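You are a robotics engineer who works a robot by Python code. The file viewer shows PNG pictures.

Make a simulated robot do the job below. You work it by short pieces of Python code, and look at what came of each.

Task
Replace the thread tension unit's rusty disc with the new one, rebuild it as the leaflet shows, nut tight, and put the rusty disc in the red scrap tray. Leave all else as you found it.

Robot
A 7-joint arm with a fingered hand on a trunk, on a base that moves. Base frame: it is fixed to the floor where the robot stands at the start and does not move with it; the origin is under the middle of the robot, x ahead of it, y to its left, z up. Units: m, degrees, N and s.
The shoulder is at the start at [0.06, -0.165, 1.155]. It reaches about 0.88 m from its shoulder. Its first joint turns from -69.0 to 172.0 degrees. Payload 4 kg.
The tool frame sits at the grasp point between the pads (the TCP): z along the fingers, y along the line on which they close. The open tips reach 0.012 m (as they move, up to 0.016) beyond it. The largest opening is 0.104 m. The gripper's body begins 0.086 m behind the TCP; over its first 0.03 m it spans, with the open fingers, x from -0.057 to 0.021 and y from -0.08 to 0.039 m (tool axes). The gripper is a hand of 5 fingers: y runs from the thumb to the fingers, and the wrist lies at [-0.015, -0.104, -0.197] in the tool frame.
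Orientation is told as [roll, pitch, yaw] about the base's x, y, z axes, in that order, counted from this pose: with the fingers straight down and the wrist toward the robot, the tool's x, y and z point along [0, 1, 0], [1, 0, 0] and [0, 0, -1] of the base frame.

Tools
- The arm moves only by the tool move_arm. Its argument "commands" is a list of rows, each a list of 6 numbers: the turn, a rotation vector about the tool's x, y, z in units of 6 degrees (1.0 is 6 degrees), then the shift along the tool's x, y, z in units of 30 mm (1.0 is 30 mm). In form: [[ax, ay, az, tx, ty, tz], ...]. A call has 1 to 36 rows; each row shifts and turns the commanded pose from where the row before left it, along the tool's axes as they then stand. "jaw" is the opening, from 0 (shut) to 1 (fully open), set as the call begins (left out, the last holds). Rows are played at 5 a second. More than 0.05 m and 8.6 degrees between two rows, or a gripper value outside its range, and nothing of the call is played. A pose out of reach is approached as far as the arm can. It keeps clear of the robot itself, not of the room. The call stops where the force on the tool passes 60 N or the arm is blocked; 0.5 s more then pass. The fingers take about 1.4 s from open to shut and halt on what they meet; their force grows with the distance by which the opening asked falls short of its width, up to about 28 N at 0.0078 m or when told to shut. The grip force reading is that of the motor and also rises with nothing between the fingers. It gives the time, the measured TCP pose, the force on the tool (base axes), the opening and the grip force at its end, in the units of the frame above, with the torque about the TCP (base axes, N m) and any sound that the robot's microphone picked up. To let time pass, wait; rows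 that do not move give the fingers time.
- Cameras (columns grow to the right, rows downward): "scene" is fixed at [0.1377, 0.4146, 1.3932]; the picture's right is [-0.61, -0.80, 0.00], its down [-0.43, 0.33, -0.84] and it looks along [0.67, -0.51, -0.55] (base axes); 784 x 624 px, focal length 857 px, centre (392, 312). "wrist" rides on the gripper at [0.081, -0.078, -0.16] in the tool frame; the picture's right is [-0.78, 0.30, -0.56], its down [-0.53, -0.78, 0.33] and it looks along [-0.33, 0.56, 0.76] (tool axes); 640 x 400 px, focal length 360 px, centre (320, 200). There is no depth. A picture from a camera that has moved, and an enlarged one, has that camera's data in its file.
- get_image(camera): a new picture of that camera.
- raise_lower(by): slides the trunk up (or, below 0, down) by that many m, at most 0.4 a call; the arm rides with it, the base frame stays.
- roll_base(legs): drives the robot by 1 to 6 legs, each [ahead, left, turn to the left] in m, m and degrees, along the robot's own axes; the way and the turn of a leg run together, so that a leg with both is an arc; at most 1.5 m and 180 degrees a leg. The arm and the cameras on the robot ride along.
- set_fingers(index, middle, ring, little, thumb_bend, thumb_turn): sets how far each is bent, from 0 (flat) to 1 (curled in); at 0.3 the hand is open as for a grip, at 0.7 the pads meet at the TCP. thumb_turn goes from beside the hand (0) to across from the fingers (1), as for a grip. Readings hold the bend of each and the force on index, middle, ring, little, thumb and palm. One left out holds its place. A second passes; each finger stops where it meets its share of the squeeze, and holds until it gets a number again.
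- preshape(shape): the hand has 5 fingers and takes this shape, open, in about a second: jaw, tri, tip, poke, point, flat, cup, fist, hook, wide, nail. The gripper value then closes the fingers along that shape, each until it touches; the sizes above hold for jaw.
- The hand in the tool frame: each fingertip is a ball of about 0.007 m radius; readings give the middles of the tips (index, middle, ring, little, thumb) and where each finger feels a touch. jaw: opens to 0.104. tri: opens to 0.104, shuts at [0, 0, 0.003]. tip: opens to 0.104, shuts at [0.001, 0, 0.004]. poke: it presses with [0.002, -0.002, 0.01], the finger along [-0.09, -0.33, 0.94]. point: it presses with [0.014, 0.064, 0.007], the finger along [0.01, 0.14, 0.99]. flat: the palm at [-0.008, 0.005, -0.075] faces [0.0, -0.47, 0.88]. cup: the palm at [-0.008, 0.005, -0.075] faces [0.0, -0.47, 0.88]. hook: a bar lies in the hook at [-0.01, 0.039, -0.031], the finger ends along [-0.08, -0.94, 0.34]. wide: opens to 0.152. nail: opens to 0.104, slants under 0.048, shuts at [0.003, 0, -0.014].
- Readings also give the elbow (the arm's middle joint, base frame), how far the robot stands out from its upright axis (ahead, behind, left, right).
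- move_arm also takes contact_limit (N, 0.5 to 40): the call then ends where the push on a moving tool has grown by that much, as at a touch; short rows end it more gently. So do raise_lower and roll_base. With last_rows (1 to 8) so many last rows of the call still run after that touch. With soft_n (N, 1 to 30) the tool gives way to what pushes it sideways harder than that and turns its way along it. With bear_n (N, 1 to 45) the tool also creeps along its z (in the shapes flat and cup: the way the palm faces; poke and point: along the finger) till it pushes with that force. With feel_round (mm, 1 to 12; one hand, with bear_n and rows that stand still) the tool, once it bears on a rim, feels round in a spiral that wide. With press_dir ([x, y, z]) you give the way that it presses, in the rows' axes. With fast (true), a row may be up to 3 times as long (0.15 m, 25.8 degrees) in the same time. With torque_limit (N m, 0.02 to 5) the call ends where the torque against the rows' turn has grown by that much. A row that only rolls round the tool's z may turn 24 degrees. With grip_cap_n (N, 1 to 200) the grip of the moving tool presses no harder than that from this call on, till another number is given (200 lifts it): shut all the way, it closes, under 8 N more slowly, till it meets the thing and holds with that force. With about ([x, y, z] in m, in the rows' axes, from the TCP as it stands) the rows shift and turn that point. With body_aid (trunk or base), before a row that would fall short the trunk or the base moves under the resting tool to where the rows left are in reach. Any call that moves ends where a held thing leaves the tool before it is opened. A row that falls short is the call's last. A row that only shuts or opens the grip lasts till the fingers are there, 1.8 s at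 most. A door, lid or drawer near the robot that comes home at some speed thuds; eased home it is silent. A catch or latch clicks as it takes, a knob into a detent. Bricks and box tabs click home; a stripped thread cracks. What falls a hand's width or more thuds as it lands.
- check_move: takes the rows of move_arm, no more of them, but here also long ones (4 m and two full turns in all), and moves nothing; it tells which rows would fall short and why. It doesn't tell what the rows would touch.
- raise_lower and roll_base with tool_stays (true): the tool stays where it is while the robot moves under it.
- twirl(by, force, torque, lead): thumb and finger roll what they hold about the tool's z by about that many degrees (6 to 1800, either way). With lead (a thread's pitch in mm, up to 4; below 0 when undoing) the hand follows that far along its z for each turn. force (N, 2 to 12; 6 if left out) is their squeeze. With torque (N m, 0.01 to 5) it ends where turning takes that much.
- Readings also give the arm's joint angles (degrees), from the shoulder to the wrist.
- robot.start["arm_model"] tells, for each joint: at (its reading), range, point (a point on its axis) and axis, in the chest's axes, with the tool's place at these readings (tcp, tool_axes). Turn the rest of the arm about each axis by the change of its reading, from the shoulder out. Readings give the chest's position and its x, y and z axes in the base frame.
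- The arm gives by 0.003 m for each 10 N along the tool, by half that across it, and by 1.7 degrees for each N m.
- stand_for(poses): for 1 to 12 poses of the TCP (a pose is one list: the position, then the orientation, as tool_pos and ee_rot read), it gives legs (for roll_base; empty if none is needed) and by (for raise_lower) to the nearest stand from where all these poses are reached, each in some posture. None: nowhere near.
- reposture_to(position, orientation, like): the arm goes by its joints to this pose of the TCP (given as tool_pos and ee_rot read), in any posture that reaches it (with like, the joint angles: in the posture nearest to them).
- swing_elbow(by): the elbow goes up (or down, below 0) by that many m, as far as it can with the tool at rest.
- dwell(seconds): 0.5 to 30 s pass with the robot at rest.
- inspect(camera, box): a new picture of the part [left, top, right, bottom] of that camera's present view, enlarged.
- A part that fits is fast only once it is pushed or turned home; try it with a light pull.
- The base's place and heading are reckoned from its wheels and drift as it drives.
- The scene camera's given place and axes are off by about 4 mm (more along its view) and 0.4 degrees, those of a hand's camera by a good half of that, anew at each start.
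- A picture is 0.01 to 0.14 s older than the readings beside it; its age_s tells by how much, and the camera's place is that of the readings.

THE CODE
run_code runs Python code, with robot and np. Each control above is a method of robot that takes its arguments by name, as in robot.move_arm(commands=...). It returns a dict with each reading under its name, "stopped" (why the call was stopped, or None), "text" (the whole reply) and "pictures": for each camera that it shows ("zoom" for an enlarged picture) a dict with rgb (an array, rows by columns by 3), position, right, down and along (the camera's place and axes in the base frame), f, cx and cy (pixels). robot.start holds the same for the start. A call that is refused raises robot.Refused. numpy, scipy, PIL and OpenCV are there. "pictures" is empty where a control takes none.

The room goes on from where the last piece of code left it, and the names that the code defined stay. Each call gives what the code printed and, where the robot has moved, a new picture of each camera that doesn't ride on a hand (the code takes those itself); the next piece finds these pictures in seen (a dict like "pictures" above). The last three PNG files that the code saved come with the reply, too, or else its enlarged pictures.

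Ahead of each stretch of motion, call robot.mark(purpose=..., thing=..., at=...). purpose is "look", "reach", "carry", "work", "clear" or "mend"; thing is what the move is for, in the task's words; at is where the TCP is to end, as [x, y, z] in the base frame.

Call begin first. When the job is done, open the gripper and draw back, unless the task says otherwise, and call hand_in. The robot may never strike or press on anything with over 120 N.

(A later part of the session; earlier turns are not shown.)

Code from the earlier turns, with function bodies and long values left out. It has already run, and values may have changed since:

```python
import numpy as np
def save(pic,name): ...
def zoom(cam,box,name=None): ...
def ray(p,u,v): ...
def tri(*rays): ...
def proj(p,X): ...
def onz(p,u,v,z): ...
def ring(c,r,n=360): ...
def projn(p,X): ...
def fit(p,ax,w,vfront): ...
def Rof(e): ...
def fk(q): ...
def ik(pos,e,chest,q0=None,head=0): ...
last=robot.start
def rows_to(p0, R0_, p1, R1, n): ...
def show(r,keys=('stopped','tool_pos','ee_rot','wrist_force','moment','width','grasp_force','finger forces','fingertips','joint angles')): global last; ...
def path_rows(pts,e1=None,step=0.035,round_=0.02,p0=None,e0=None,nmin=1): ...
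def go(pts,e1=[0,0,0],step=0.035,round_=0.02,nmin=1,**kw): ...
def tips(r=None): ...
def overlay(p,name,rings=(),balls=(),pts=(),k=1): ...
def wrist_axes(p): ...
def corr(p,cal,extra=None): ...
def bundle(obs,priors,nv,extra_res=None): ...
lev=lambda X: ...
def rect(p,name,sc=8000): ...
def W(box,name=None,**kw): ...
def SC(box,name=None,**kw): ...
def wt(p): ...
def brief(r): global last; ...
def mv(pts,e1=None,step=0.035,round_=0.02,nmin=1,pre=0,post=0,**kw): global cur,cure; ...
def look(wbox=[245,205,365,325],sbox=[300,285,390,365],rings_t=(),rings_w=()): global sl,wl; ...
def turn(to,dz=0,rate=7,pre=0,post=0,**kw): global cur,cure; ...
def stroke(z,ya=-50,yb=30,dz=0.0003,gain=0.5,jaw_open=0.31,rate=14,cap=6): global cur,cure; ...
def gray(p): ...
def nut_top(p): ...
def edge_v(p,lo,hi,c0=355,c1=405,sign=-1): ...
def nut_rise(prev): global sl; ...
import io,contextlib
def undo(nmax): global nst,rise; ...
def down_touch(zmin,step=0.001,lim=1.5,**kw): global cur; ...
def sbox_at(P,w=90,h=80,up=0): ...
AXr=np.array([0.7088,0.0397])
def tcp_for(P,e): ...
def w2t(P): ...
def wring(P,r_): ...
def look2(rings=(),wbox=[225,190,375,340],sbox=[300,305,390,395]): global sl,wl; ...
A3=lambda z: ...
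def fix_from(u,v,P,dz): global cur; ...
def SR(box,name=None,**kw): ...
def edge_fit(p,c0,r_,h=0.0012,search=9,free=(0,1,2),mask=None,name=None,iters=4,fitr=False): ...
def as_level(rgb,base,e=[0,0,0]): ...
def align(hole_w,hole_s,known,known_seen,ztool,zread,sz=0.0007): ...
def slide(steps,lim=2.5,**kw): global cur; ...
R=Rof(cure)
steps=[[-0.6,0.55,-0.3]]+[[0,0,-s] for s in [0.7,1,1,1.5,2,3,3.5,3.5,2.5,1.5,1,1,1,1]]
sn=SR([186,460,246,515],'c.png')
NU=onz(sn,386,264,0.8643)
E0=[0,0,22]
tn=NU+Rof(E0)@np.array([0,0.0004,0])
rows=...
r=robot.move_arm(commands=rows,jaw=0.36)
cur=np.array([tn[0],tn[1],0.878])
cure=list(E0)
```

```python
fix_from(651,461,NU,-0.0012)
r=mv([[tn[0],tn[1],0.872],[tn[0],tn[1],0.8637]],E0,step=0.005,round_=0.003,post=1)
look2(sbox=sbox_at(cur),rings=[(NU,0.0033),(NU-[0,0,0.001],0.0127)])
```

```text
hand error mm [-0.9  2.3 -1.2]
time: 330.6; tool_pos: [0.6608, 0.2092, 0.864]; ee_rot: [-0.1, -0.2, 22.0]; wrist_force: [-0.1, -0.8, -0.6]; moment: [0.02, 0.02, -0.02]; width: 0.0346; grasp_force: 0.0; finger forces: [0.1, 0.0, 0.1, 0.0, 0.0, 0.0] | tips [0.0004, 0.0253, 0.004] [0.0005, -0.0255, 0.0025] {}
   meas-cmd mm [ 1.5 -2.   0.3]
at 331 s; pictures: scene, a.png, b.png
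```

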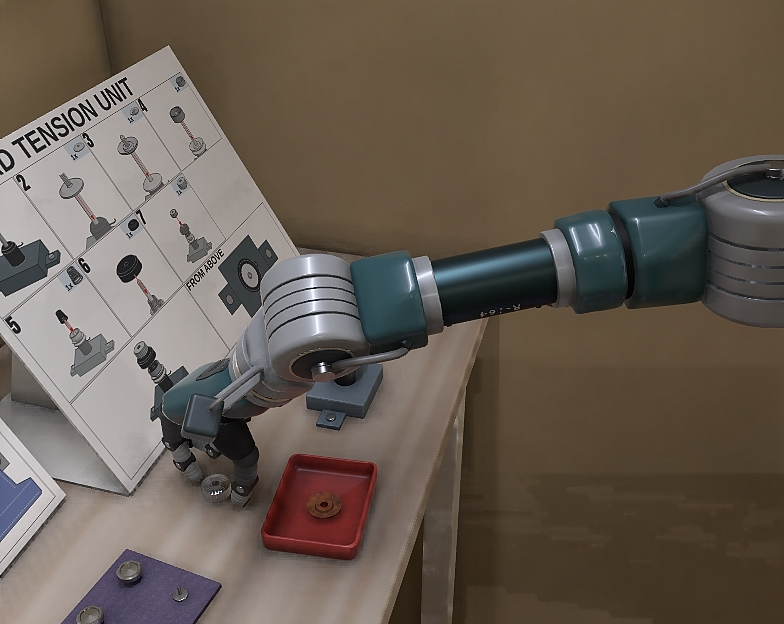

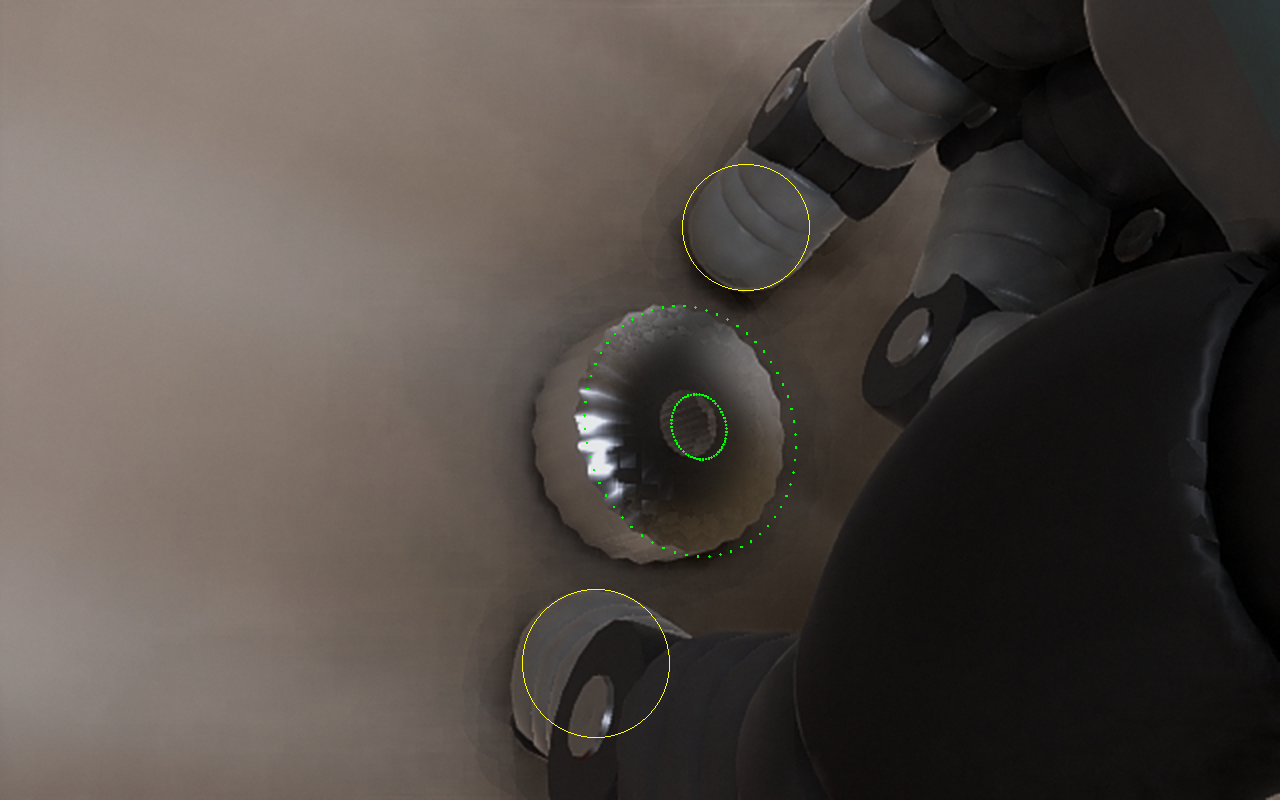

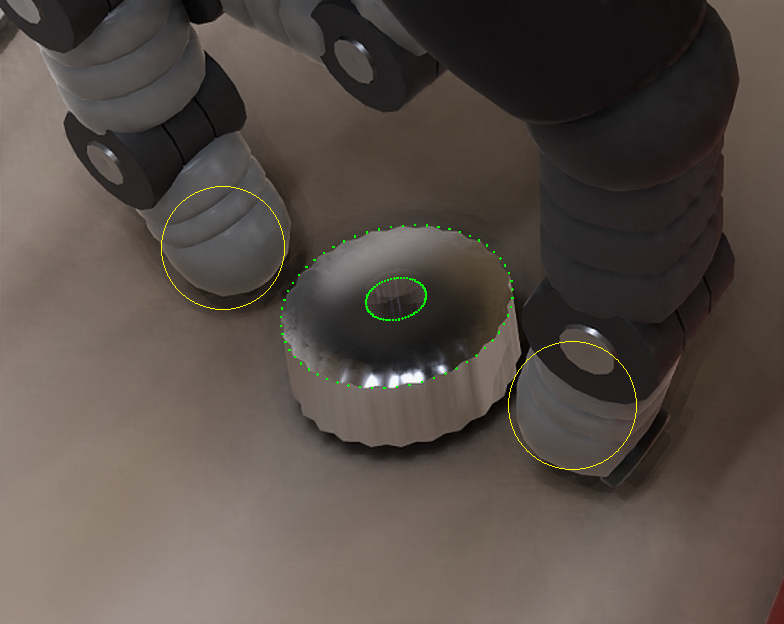

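```python
r=mv([cur+Rof(cure)@np.array([0.0005,0,0.0007])],post=4,jaw=0.17,grip_cap_n=6)
robot.mark(purpose='carry',thing='nut',at=[0.7088,0.0397,0.945])
r=mv([cur+[0,0,0.012]],step=0.006)
look2(sbox=sbox_at(cur),wbox=[245,195,365,315],rings=[(NU+[0,0,0.012],0.0033)])
```

```text
time: 332.3; tool_pos: [0.6607, 0.2094, 0.8639]; ee_rot: [-0.1, -0.2, 22.0]; wrist_force: [1.5, -0.4, -0.5]; mean force: [-0.04, 0.32, 0.03]; moment: [-0.01, -0.03, -0.04]; width: 0.0189; grasp_force: 5.4; finger forces: [5.2, 0.1, 0.0, 0.0, 5.0, 0.1] | tips [0.0002, 0.0163, 0.0041] [-0.0007, -0.019, 0.0023] {'touch': [[0.0002, 0.011, 0.0045], None, None, None, [-0.0004, -0.0126, 0.0033]]}
   meas-cmd mm [ 1.6 -2.3  0.9]
time: 333.5; tool_pos: [0.6601, 0.2095, 0.8756]; ee_rot: [0.0, -0.3, 22.1]; wrist_force: [0.2, 0.3, 0.3]; moment: [-0.03, -0.01, 0.02]; width: 0.0196; grasp_force: 5.6; finger forces: [5.0, 0.2, 0.0, 0.0, 5.1, 0.0] | tips [0.0002, 0.0163, 0.0041] [-0.0007, -0.019, 0.0023] {'touch': [[0.0002, 0.0108, 0.004], None, None, None, [0.0001, -0.0135, 0.0026]]}
   meas-cmd mm [ 1.  -2.2  0.6]
at 333 s; pictures: scene, a.png, b.png
```

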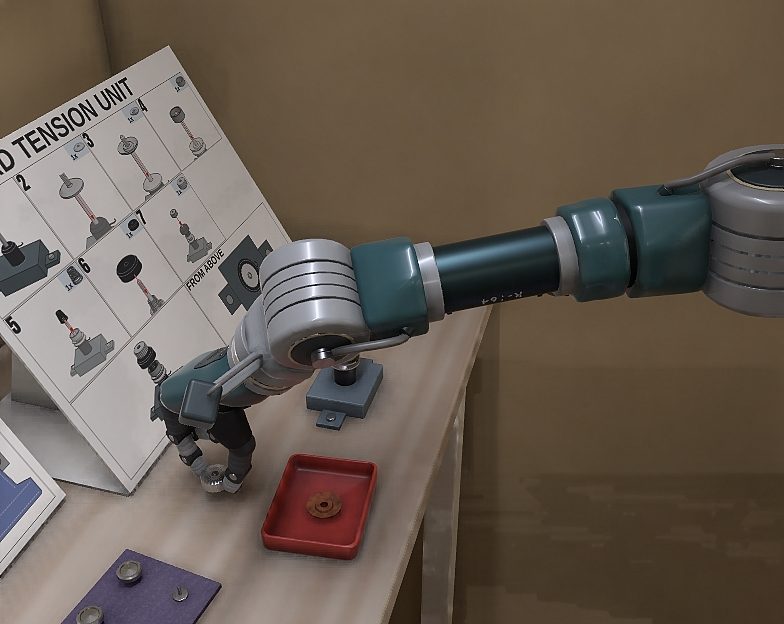

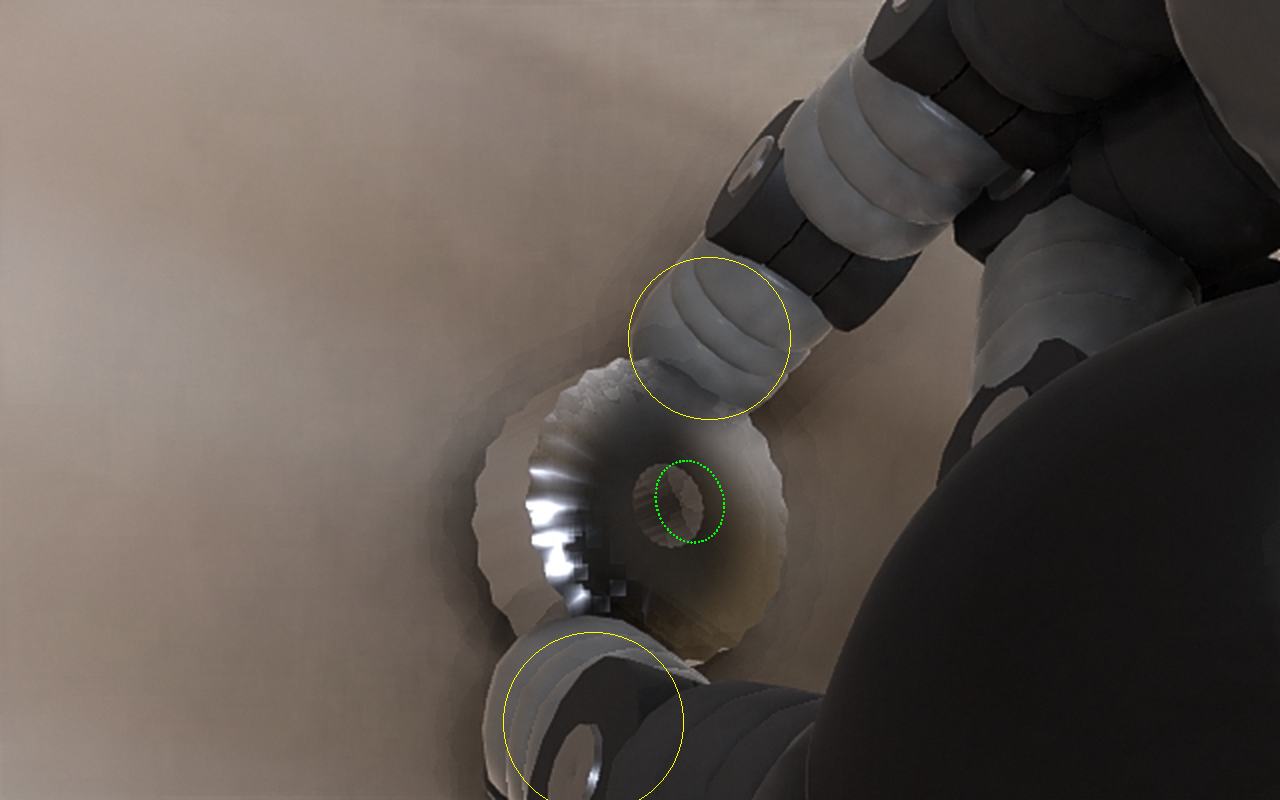

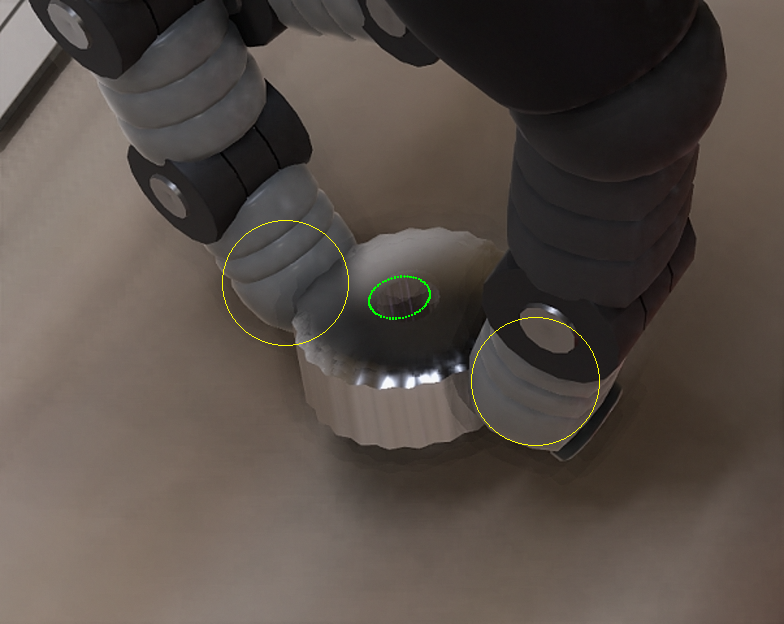

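```python
ht=Rof(cure).T@(onz(wl,668/2,505/2,cur[2]+0.0004)-cur); print(ht)
cur=np.array([0.6604,0.2096,0.8756]); E0=[0,0,30]
th=np.array([AXr[0],AXr[1],0.9598])-Rof(E0)@ht
rows=path_rows([[cur[0]+0.002,cur[1]-0.005,0.95],[th[0]-0.004,th[1]+0.025,0.975],[th[0],th[1],0.968]],E0,0.035,0.04,p0=cur,e0=cure)+path_rows([th],E0,0.004,p0=[th[0],th[1],0.968],e0=E0)+[[0.]*6]
r=robot.move_arm(commands=rows); brief(r); cur=th.copy(); cure=list(E0)
look2(sbox=[310,275,380,345],wbox=[235,195,365,325],rings=[(cur+Rof(E0)@ht,0.0033),(A3(0.9273),0.016)])
```

```text
[ 0.0008 -0.0013 -0.0004]
time: 337.2; tool_pos: [0.7105, 0.0392, 0.9587]; ee_rot: [0.1, -0.1, 30.0]; wrist_force: [-0.3, 0.0, -1.6]; moment: [-0.01, -0.04, 0.01]; width: 0.0197; grasp_force: 5.8; finger forces: [5.0, 0.0, 0.0, 0.1, 5.0, 0.1] | tips [0.0002, 0.0163, 0.0041] [0.0012, -0.0185, 0.0029] {'touch': [[0.0002, 0.0108, 0.0032], None, None, None, [0.0003, -0.0132, 0.0031]]}
at 337 s; pictures: scene, a.png, b.png
```

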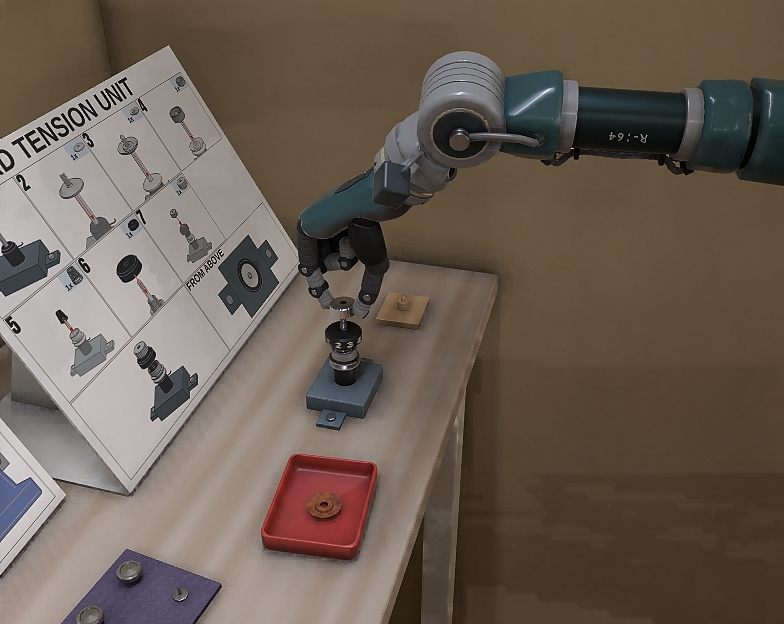

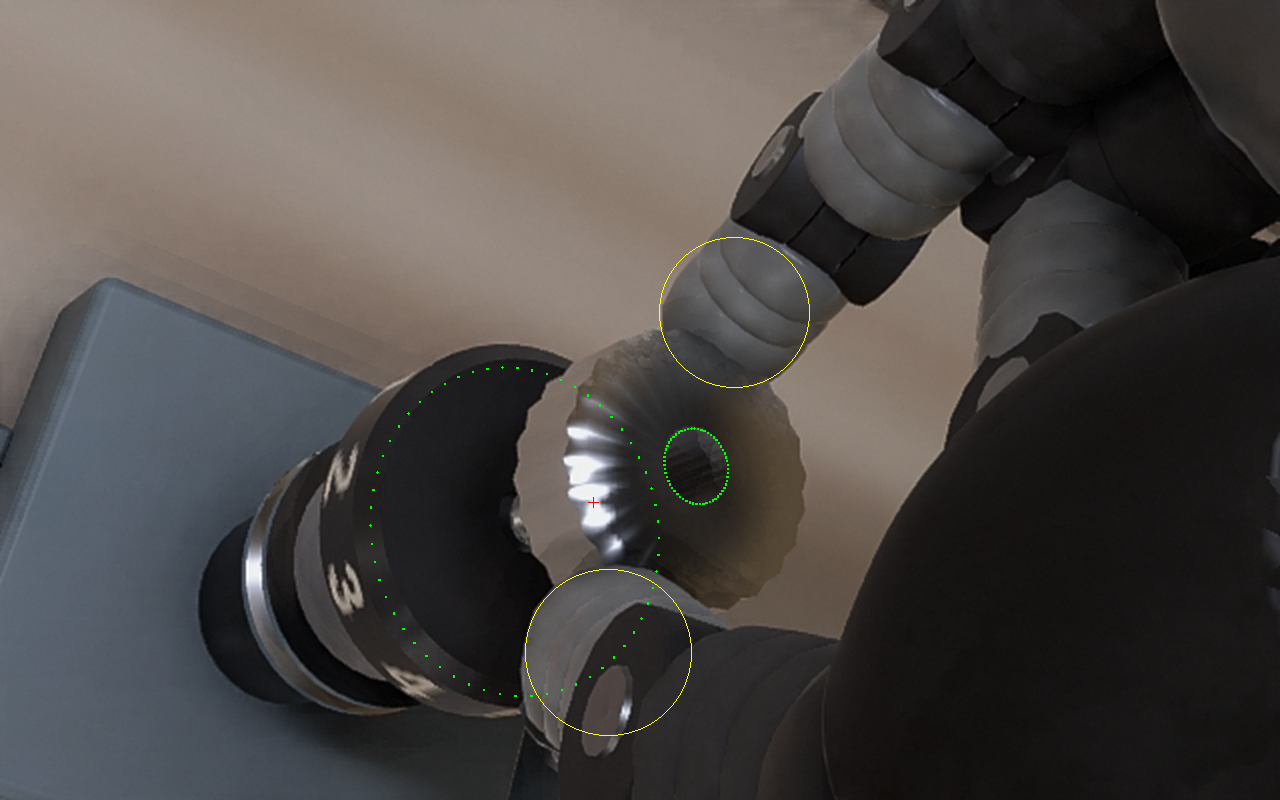

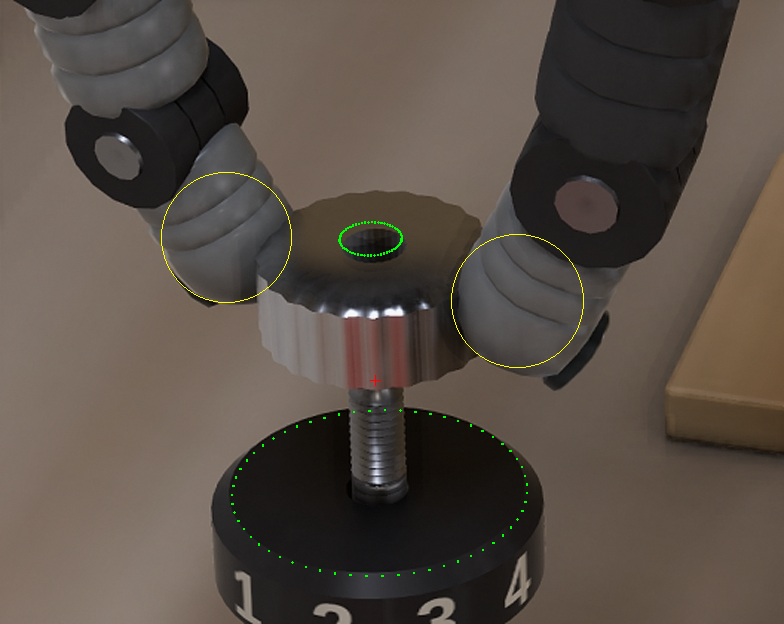

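```python
cur[2]=0.9589
r=slide([1.5,1.5,1,1,1,1.2,1.2,1.2,1,1,0.8,0.8,0.7,0.7,0.7,0.7],lim=2.5); print(r['text'].split('\n')[-2:])
look(); print('rise',nut_rise(3.9))
```

```text
stopped: stopped in row 12: the force on the tool changed by as much as was asked; the commanded pose now lies on the row's line, as far along as the tool got; time: 340.2; tool_pos: [0.7107, 0.0391, 0.9463]; ee_rot: [0.1, -0.1, 30.0]; wrist_force: [-0.3, 0.9, -0.3]; moment: [0.02, 0.02, 0.04]; width: 0.0196; grasp_force: 6.1; finger forces: [4.7, 0.1, 0.0, 0.0, 5.3, 0.0] | tips [0.0002, 0.0163, 0.0041] [0.0012, -0.0185, 0.0029] {'touch': [[-0.0004, 0.0114, 0.0045], None, None, None, [0.0002, -0.0135, 0.0024]], 'stopped in row 12': "the force on the tool changed by as much as was asked; the commanded pose now lies on the row's line, as far along as the tool got"}
['chest axes: [[1.0, 0.0, -0.0036], [0.0, 1.0, 0.0014], [0.0036, -0.0014, 1.0]]', "stopped in row 12: the force on the tool changed by as much as was asked; the commanded pose now lies on the row's line, as far along as the tool got"]
rise 4.039281575224461
at 340 s; pictures: scene, a.png, b.png
```

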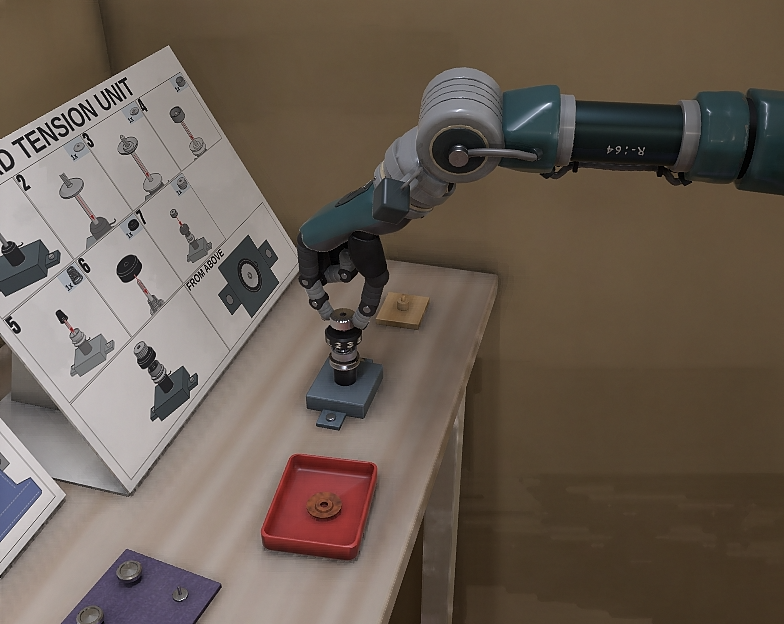

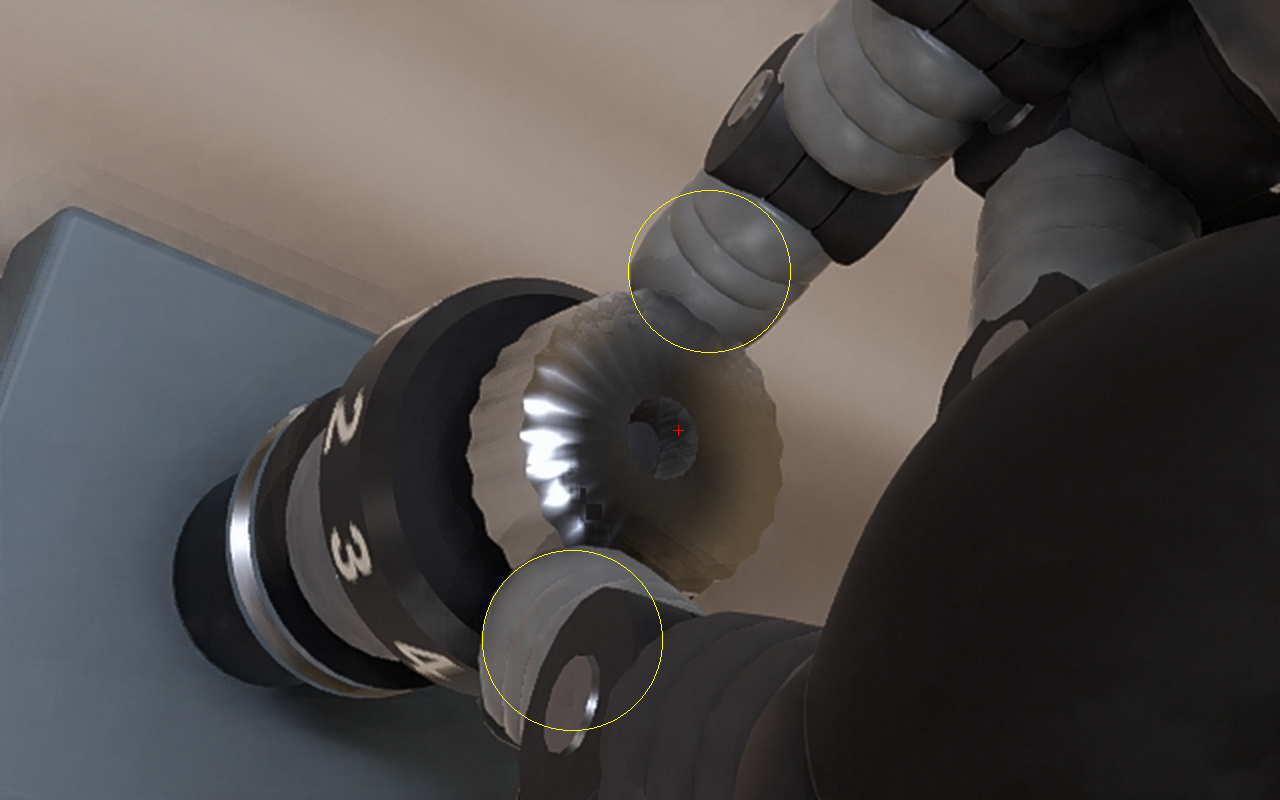

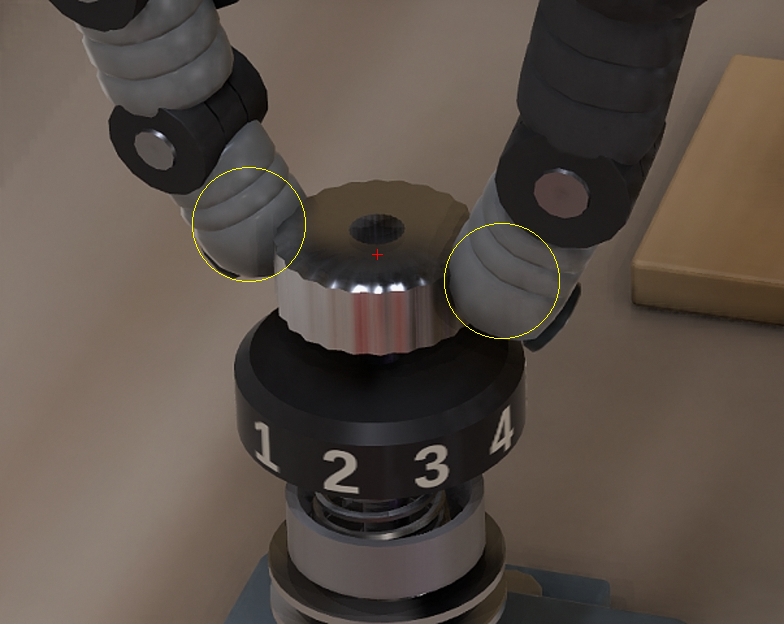

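```python
robot.mark(purpose='work',thing='nut',at=[0.7088,0.0397,0.9415])
def prof(a,rate):
    n=int(np.ceil(abs(a)*1.25/rate)); u=np.linspace(0,1,n+1); return np.diff(0.5*u+0.5*(3*u**2-2*u**3))
s=prof(83,8)
rows=[[0,0,0,0,0,0.0006/0.03]]+[[0.,0.,float(83*x/6),0.,0.,float(0.0003*x/0.03)] for x in s]
r=robot.move_arm(commands=rows,about=[0.0009,-0.0013,0.0],torque_limit=0.15); brief(r)
ya=-53 if r['stopped'] is None else r['ee_rot'][2]
cure=[0,0,ya]; cur=np.r_[AXr,0.9454]-Rof(cure)@np.array([0.0009,-0.0013,0])
def wind(z,yb=32,gain=0.4,jaw_open=0.31):
    global cur,cure
    est=cur+gain*(np.array(last['tool_pos'])-cur)
    d=Rof(cure).T@(np.array([AXr[0],AXr[1],z])-est)/0.03; a=yb-cure[2]
    rows=[[0.]*6,[0.,0.,0.]+[float(x) for x in d]]+[[0.,0.,float(-a*x/6),0.,0.,0.] for x in prof(a,18)]
    r=robot.move_arm(commands=rows,jaw=jaw_open); brief(r)
    cur=np.array([AXr[0],AXr[1],z]); cure=[0,0,yb]; cur=cur+0.3*(np.array(last['tool_pos'])-cur); return r
if r['stopped'] is None:
    wind(0.9453); look(); rise=nut_rise(3.8); print('rise',rise)
```

```text
time: 343.4; tool_pos: [0.7104, 0.0376, 0.9457]; ee_rot: [0.2, -0.1, -53.1]; wrist_force: [-0.7, 0.7, -0.7]; moment: [0.0, 0.0, 0.05]; width: 0.0196; grasp_force: 6.0; finger forces: [4.5, 0.0, 0.0, 0.0, 5.6, 0.1] | tips [0.0002, 0.0163, 0.0041] [-0.0001, -0.019, 0.0031] {'touch': [[0.0002, 0.0113, 0.0042], None, None, None, [0.0001, -0.0139, 0.0028]]}
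time: 346.3; tool_pos: [0.7091, 0.0411, 0.9458]; ee_rot: [-0.1, -0.1, 32.3]; wrist_force: [-0.6, 0.7, 0.3]; moment: [0.02, -0.01, -0.01]; width: 0.0319; grasp_force: 0.2; finger forces: [0.1, 0.0, 0.0, 0.0, 0.0, 0.0] | tips [-0.0003, 0.0247, 0.0035] [0.0001, -0.0244, 0.0033] {}
rise 3.8079675183361
at 346 s; pictures: scene, a.png, b.png
```

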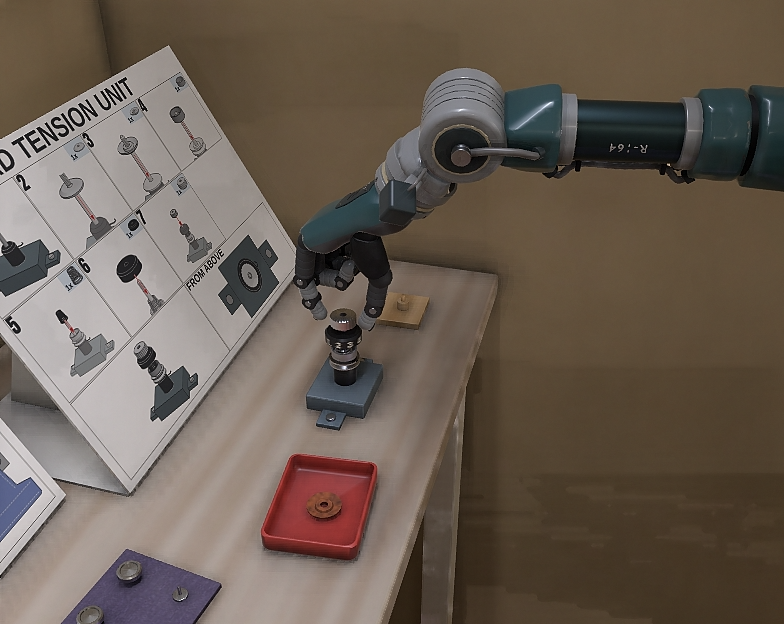

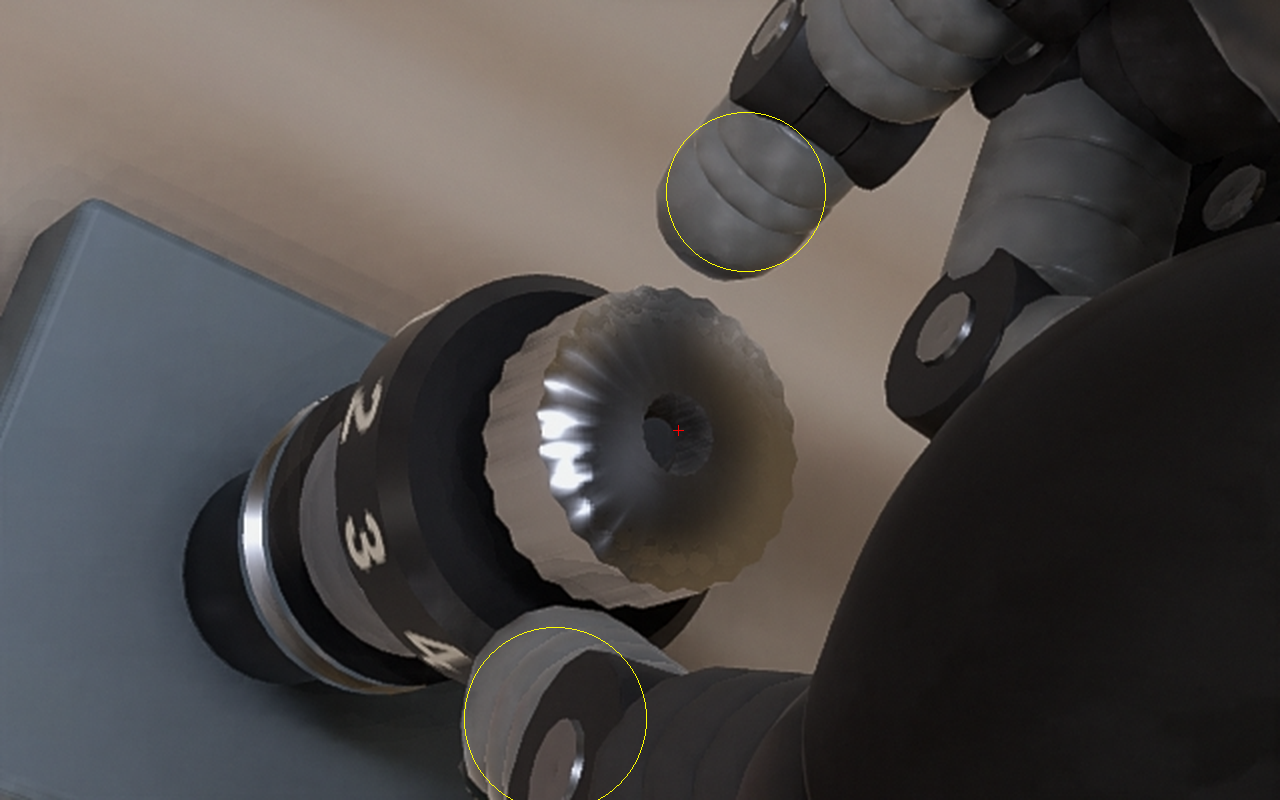

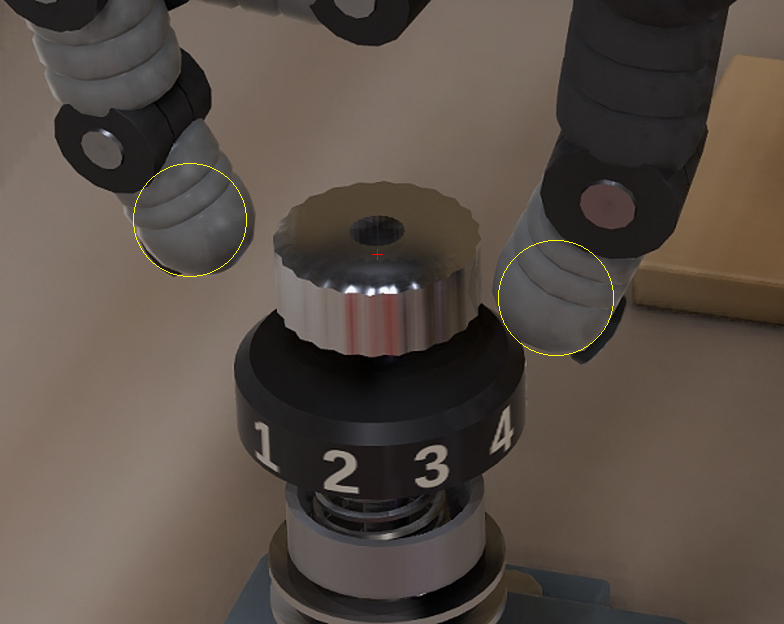

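```python
def tighten_stroke(cap=6,jaw=0.19,to=-53,rate=16,tl=0.2):
    global cur,cure
    a=cure[2]-to
    rows=[[0.]*6]*3+[[0.,0.,float(a*x/6),0.,0.,0.] for x in prof(a,rate)]
    r=robot.move_arm(commands=rows,jaw=jaw,grip_cap_n=cap,torque_limit=tl); brief(r)
    cure=[0,0,to if r['stopped'] is None else r['ee_rot'][2]]; return r
def redo(nmax,stop=0.40):
    global rise
    for i in range(nmax):
        with contextlib.redirect_stdout(io.StringIO()):
            r=tighten_stroke()
            if r['stopped'] is None: r2=wind(0.9415+(rise-0.23)/1000)
        if r['stopped']: print(r['text']); break
        old=rise; rise=nut_rise(rise-0.2)
        print('rise %.2f'%rise,r['time'],r['tool_pos'],r['wrist_force'],r['moment'][2],r['grasp_force'],r.get('touch') and (r['touch'][0],r['touch'][4]),r.get('sound'))
        if old-rise<0.1 or rise<stop: break
redo(8); look()
```

```text
rise 3.57 349.1 [0.7094, 0.0412, 0.9455] [1.9, 0.5, 0.4] 0.02 6.1 ([-0.0004, 0.0119, 0.0037], [0.0015, -0.0117, 0.003]) None
rise 3.33 355.2 [0.7081, 0.0387, 0.9447] [0.5, 0.3, 0.0] 0.03 3.0 ([0.0006, 0.013, 0.0041], [0.0031, -0.0124, 0.0023]) None
rise 3.10 360.7 [0.7086, 0.0408, 0.9449] [1.2, 0.1, 0.2] 0.02 6.2 ([0.001, 0.0133, 0.0045], [-0.0006, -0.0108, 0.002]) None
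rise 2.90 366.7 [0.7088, 0.0395, 0.9448] [0.2, -0.4, 1.7] -0.01 5.8 ([0.0003, 0.0114, 0.0035], [0.0001, -0.0116, 0.0023]) None
rise 2.63 372.6 [0.7081, 0.0391, 0.9451] [0.1, 0.1, 0.1] 0.02 4.8 ([-0.001, 0.0133, 0.0034], [0.0012, -0.0124, 0.0027]) None
rise 2.41 378.7 [0.7079, 0.0388, 0.9447] [1.4, 0.2, 1.0] 0.06 3.0 ([0.0, 0.0137, 0.0038], [0.0005, -0.0121, 0.0036]) None
rise 2.18 384.5 [0.7095, 0.0403, 0.9425] [0.5, -1.2, 0.7] 0.01 5.8 ([0.0009, 0.0121, 0.0037], [-0.0013, -0.0125, 0.0028]) None
rise 1.98 390.6 [0.7087, 0.0404, 0.9446] [3.4, 0.1, 1.3] 0.01 1.0 ([0.0001, 0.0135, 0.0038], [0.001, -0.0124, 0.0026]) None
at 393 s; pictures: scene, a.png, b.png
```

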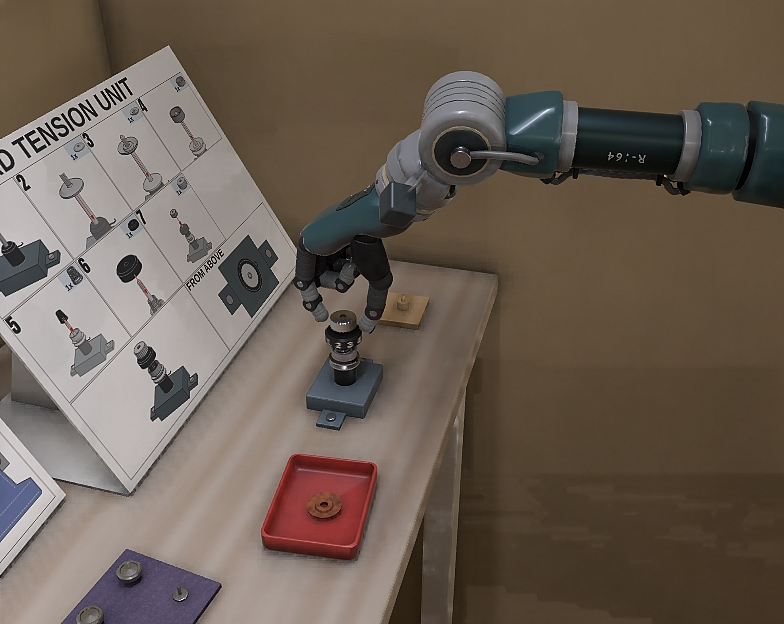

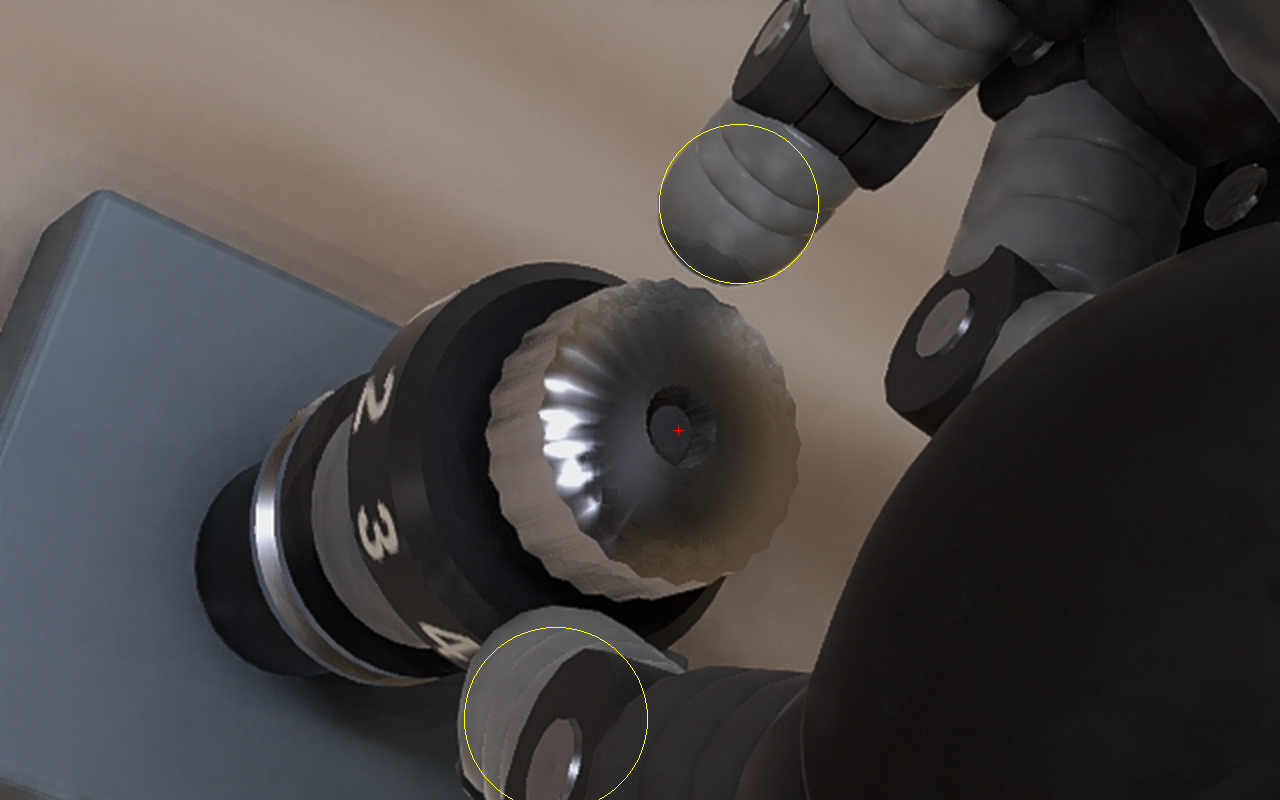

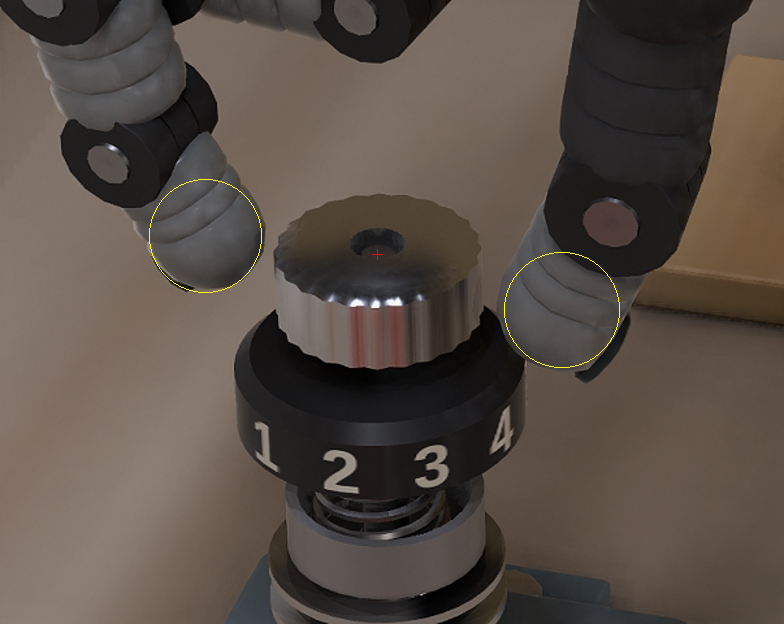

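```python
redo(9,stop=0.27); look()
```

```text
rise 1.69 396.3 [0.7093, 0.0392, 0.943] [-0.1, -0.2, 0.2] 0.01 6.1 ([-0.0008, 0.0125, 0.0046], [0.0008, -0.0117, 0.0034]) None
rise 1.50 402.3 [0.7092, 0.0413, 0.9422] [1.6, 0.5, 1.2] 0.03 5.0 ([0.0004, 0.014, 0.0035], [-0.0002, -0.0104, 0.0017]) None
rise 1.26 407.9 [0.7091, 0.0393, 0.9418] [0.9, 0.8, 0.0] 0.03 6.2 ([0.0011, 0.0131, 0.003], [0.0002, -0.0113, 0.0029]) None
rise 1.04 413.6 [0.7085, 0.0394, 0.9433] [1.3, -0.3, 0.2] 0.01 6.5 ([-0.0002, 0.0138, 0.0031], [0.0, -0.0105, 0.0019]) None
rise 0.78 419.6 [0.7091, 0.0388, 0.9435] [0.9, -0.6, 0.2] 0.04 1.7 ([-0.0013, 0.0122, 0.0046], [0.0003, -0.012, 0.0027]) None
rise 0.59 425.4 [0.7095, 0.0402, 0.943] [1.9, -1.2, 0.4] 0.04 3.7 ([0.0008, 0.0128, 0.0041], [-0.0012, -0.013, 0.0021]) None
rise 0.36 431.1 [0.7091, 0.04, 0.9425] [1.0, 0.1, -0.5] 0.01 2.5 ([0.0004, 0.0124, 0.0041], [0.0002, -0.0115, 0.0034]) None
rise 0.12 437.1 [0.7092, 0.0407, 0.9416] [2.2, -0.3, -0.3] 0.03 5.9 ([-0.0007, 0.012, 0.0026], [0.0008, -0.012, 0.0013]) None
at 440 s; pictures: scene, a.png, b.png
```

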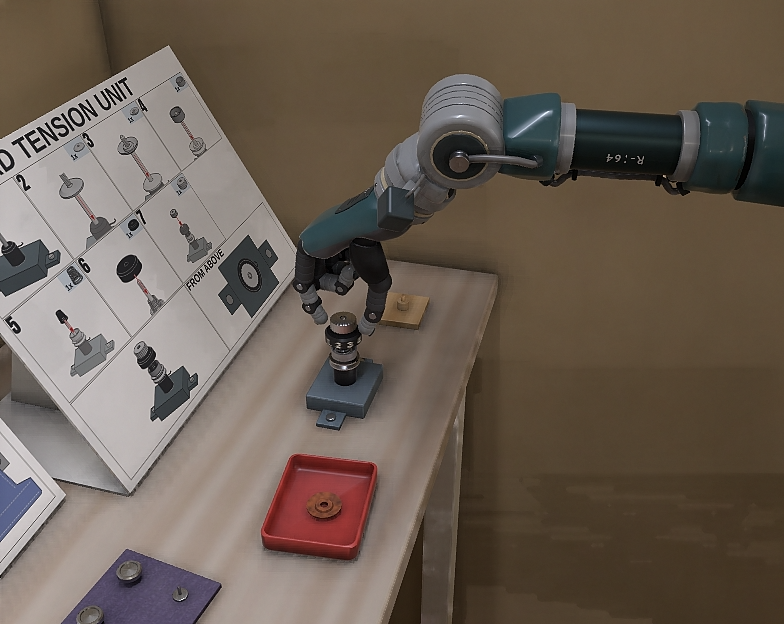

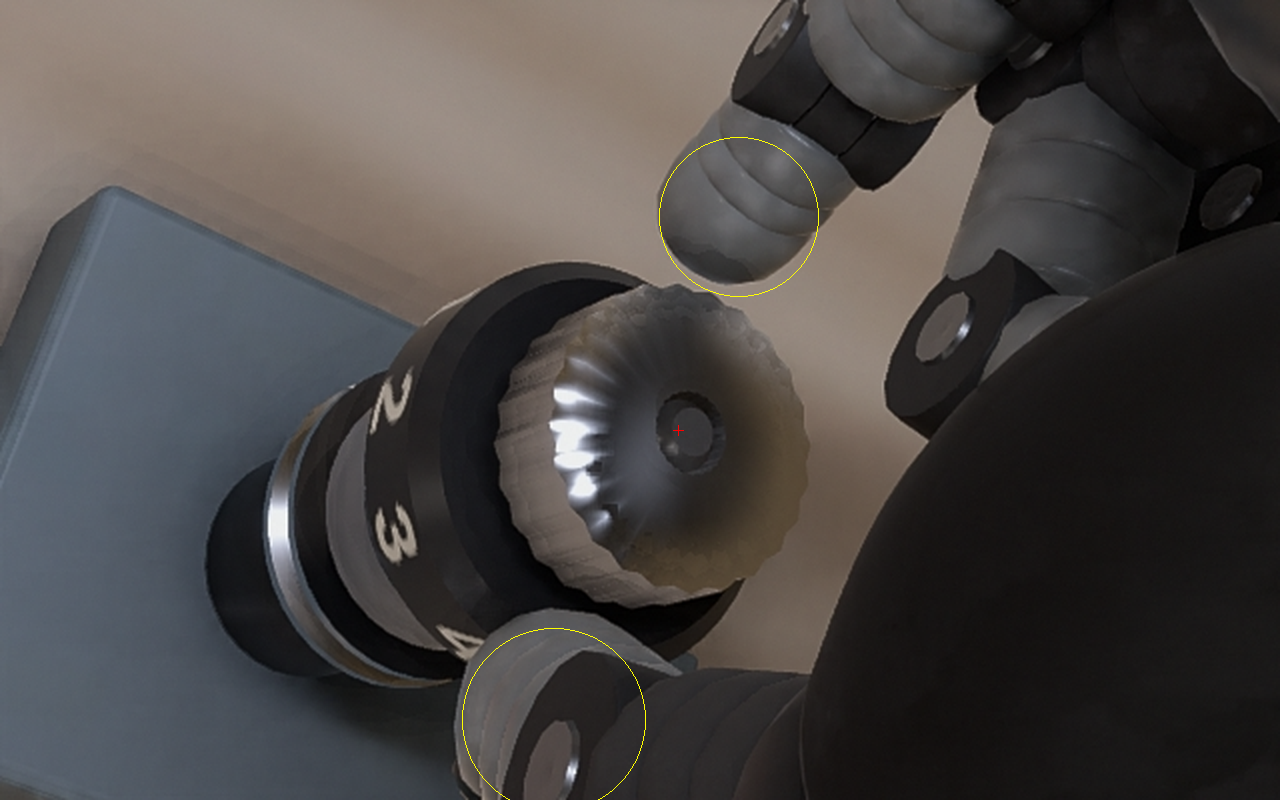

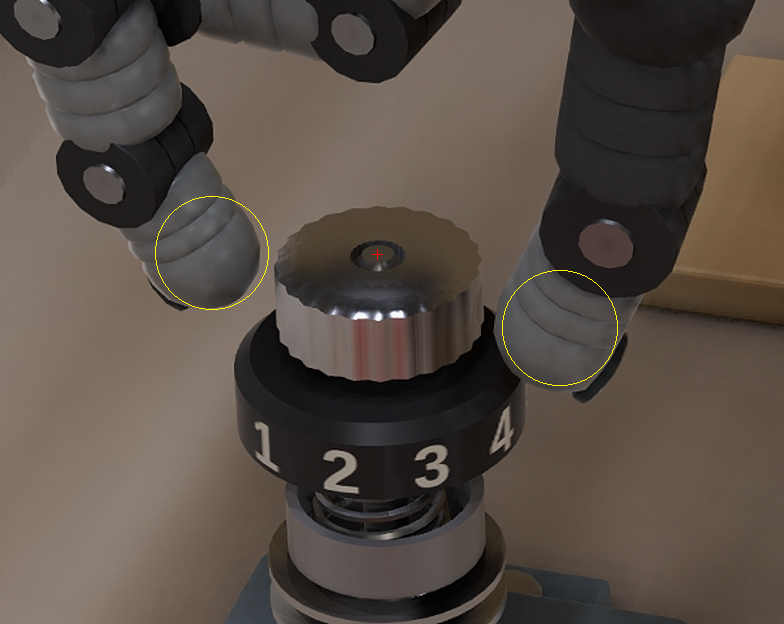

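```python
r=robot.move_arm(commands=[[0,0,0,-0.0007/0.03,0.0003/0.03,0],[0.]*6],jaw=0.0,grip_cap_n=20); brief(r)
r=turn(-15,rate=6,torque_limit=0.25,post=2)
look(); print('rise',nut_rise(0.0))
```

```text
time: 441.2; tool_pos: [0.709, 0.04, 0.9402]; ee_rot: [-0.1, -0.2, 31.8]; wrist_force: [0.6, -1.3, 0.6]; moment: [0.02, 0.0, -0.02]; width: 0.0199; grasp_force: 20.4; finger forces: [18.6, 0.1, 0.0, 0.0, 19.5, 0.1] | tips [0.0008, 0.0158, 0.0025] [-0.0015, -0.0176, 0.003] {'touch': [[0.0007, 0.0125, 0.0032], None, None, None, [0.001, -0.0127, 0.0031]]}
time: 443.8; tool_pos: [0.7078, 0.0389, 0.9402]; ee_rot: [0.2, -0.2, -15.3]; wrist_force: [2.8, 1.3, 0.1]; mean force: [2.42, 1.6, -0.14]; moment: [-0.01, -0.04, 0.03]; width: 0.0192; grasp_force: 20.0; finger forces: [20.7, 0.0, 0.0, 0.0, 18.0, 0.0] | tips [0.0009, 0.0172, 0.0043] [0.0003, -0.0166, 0.003] {'touch': [[-0.0006, 0.0132, 0.0052], None, None, None, [0.0017, -0.0108, 0.0035]]}
rise 0.05330272410869134
at 444 s; pictures: scene, a.png, b.png
```

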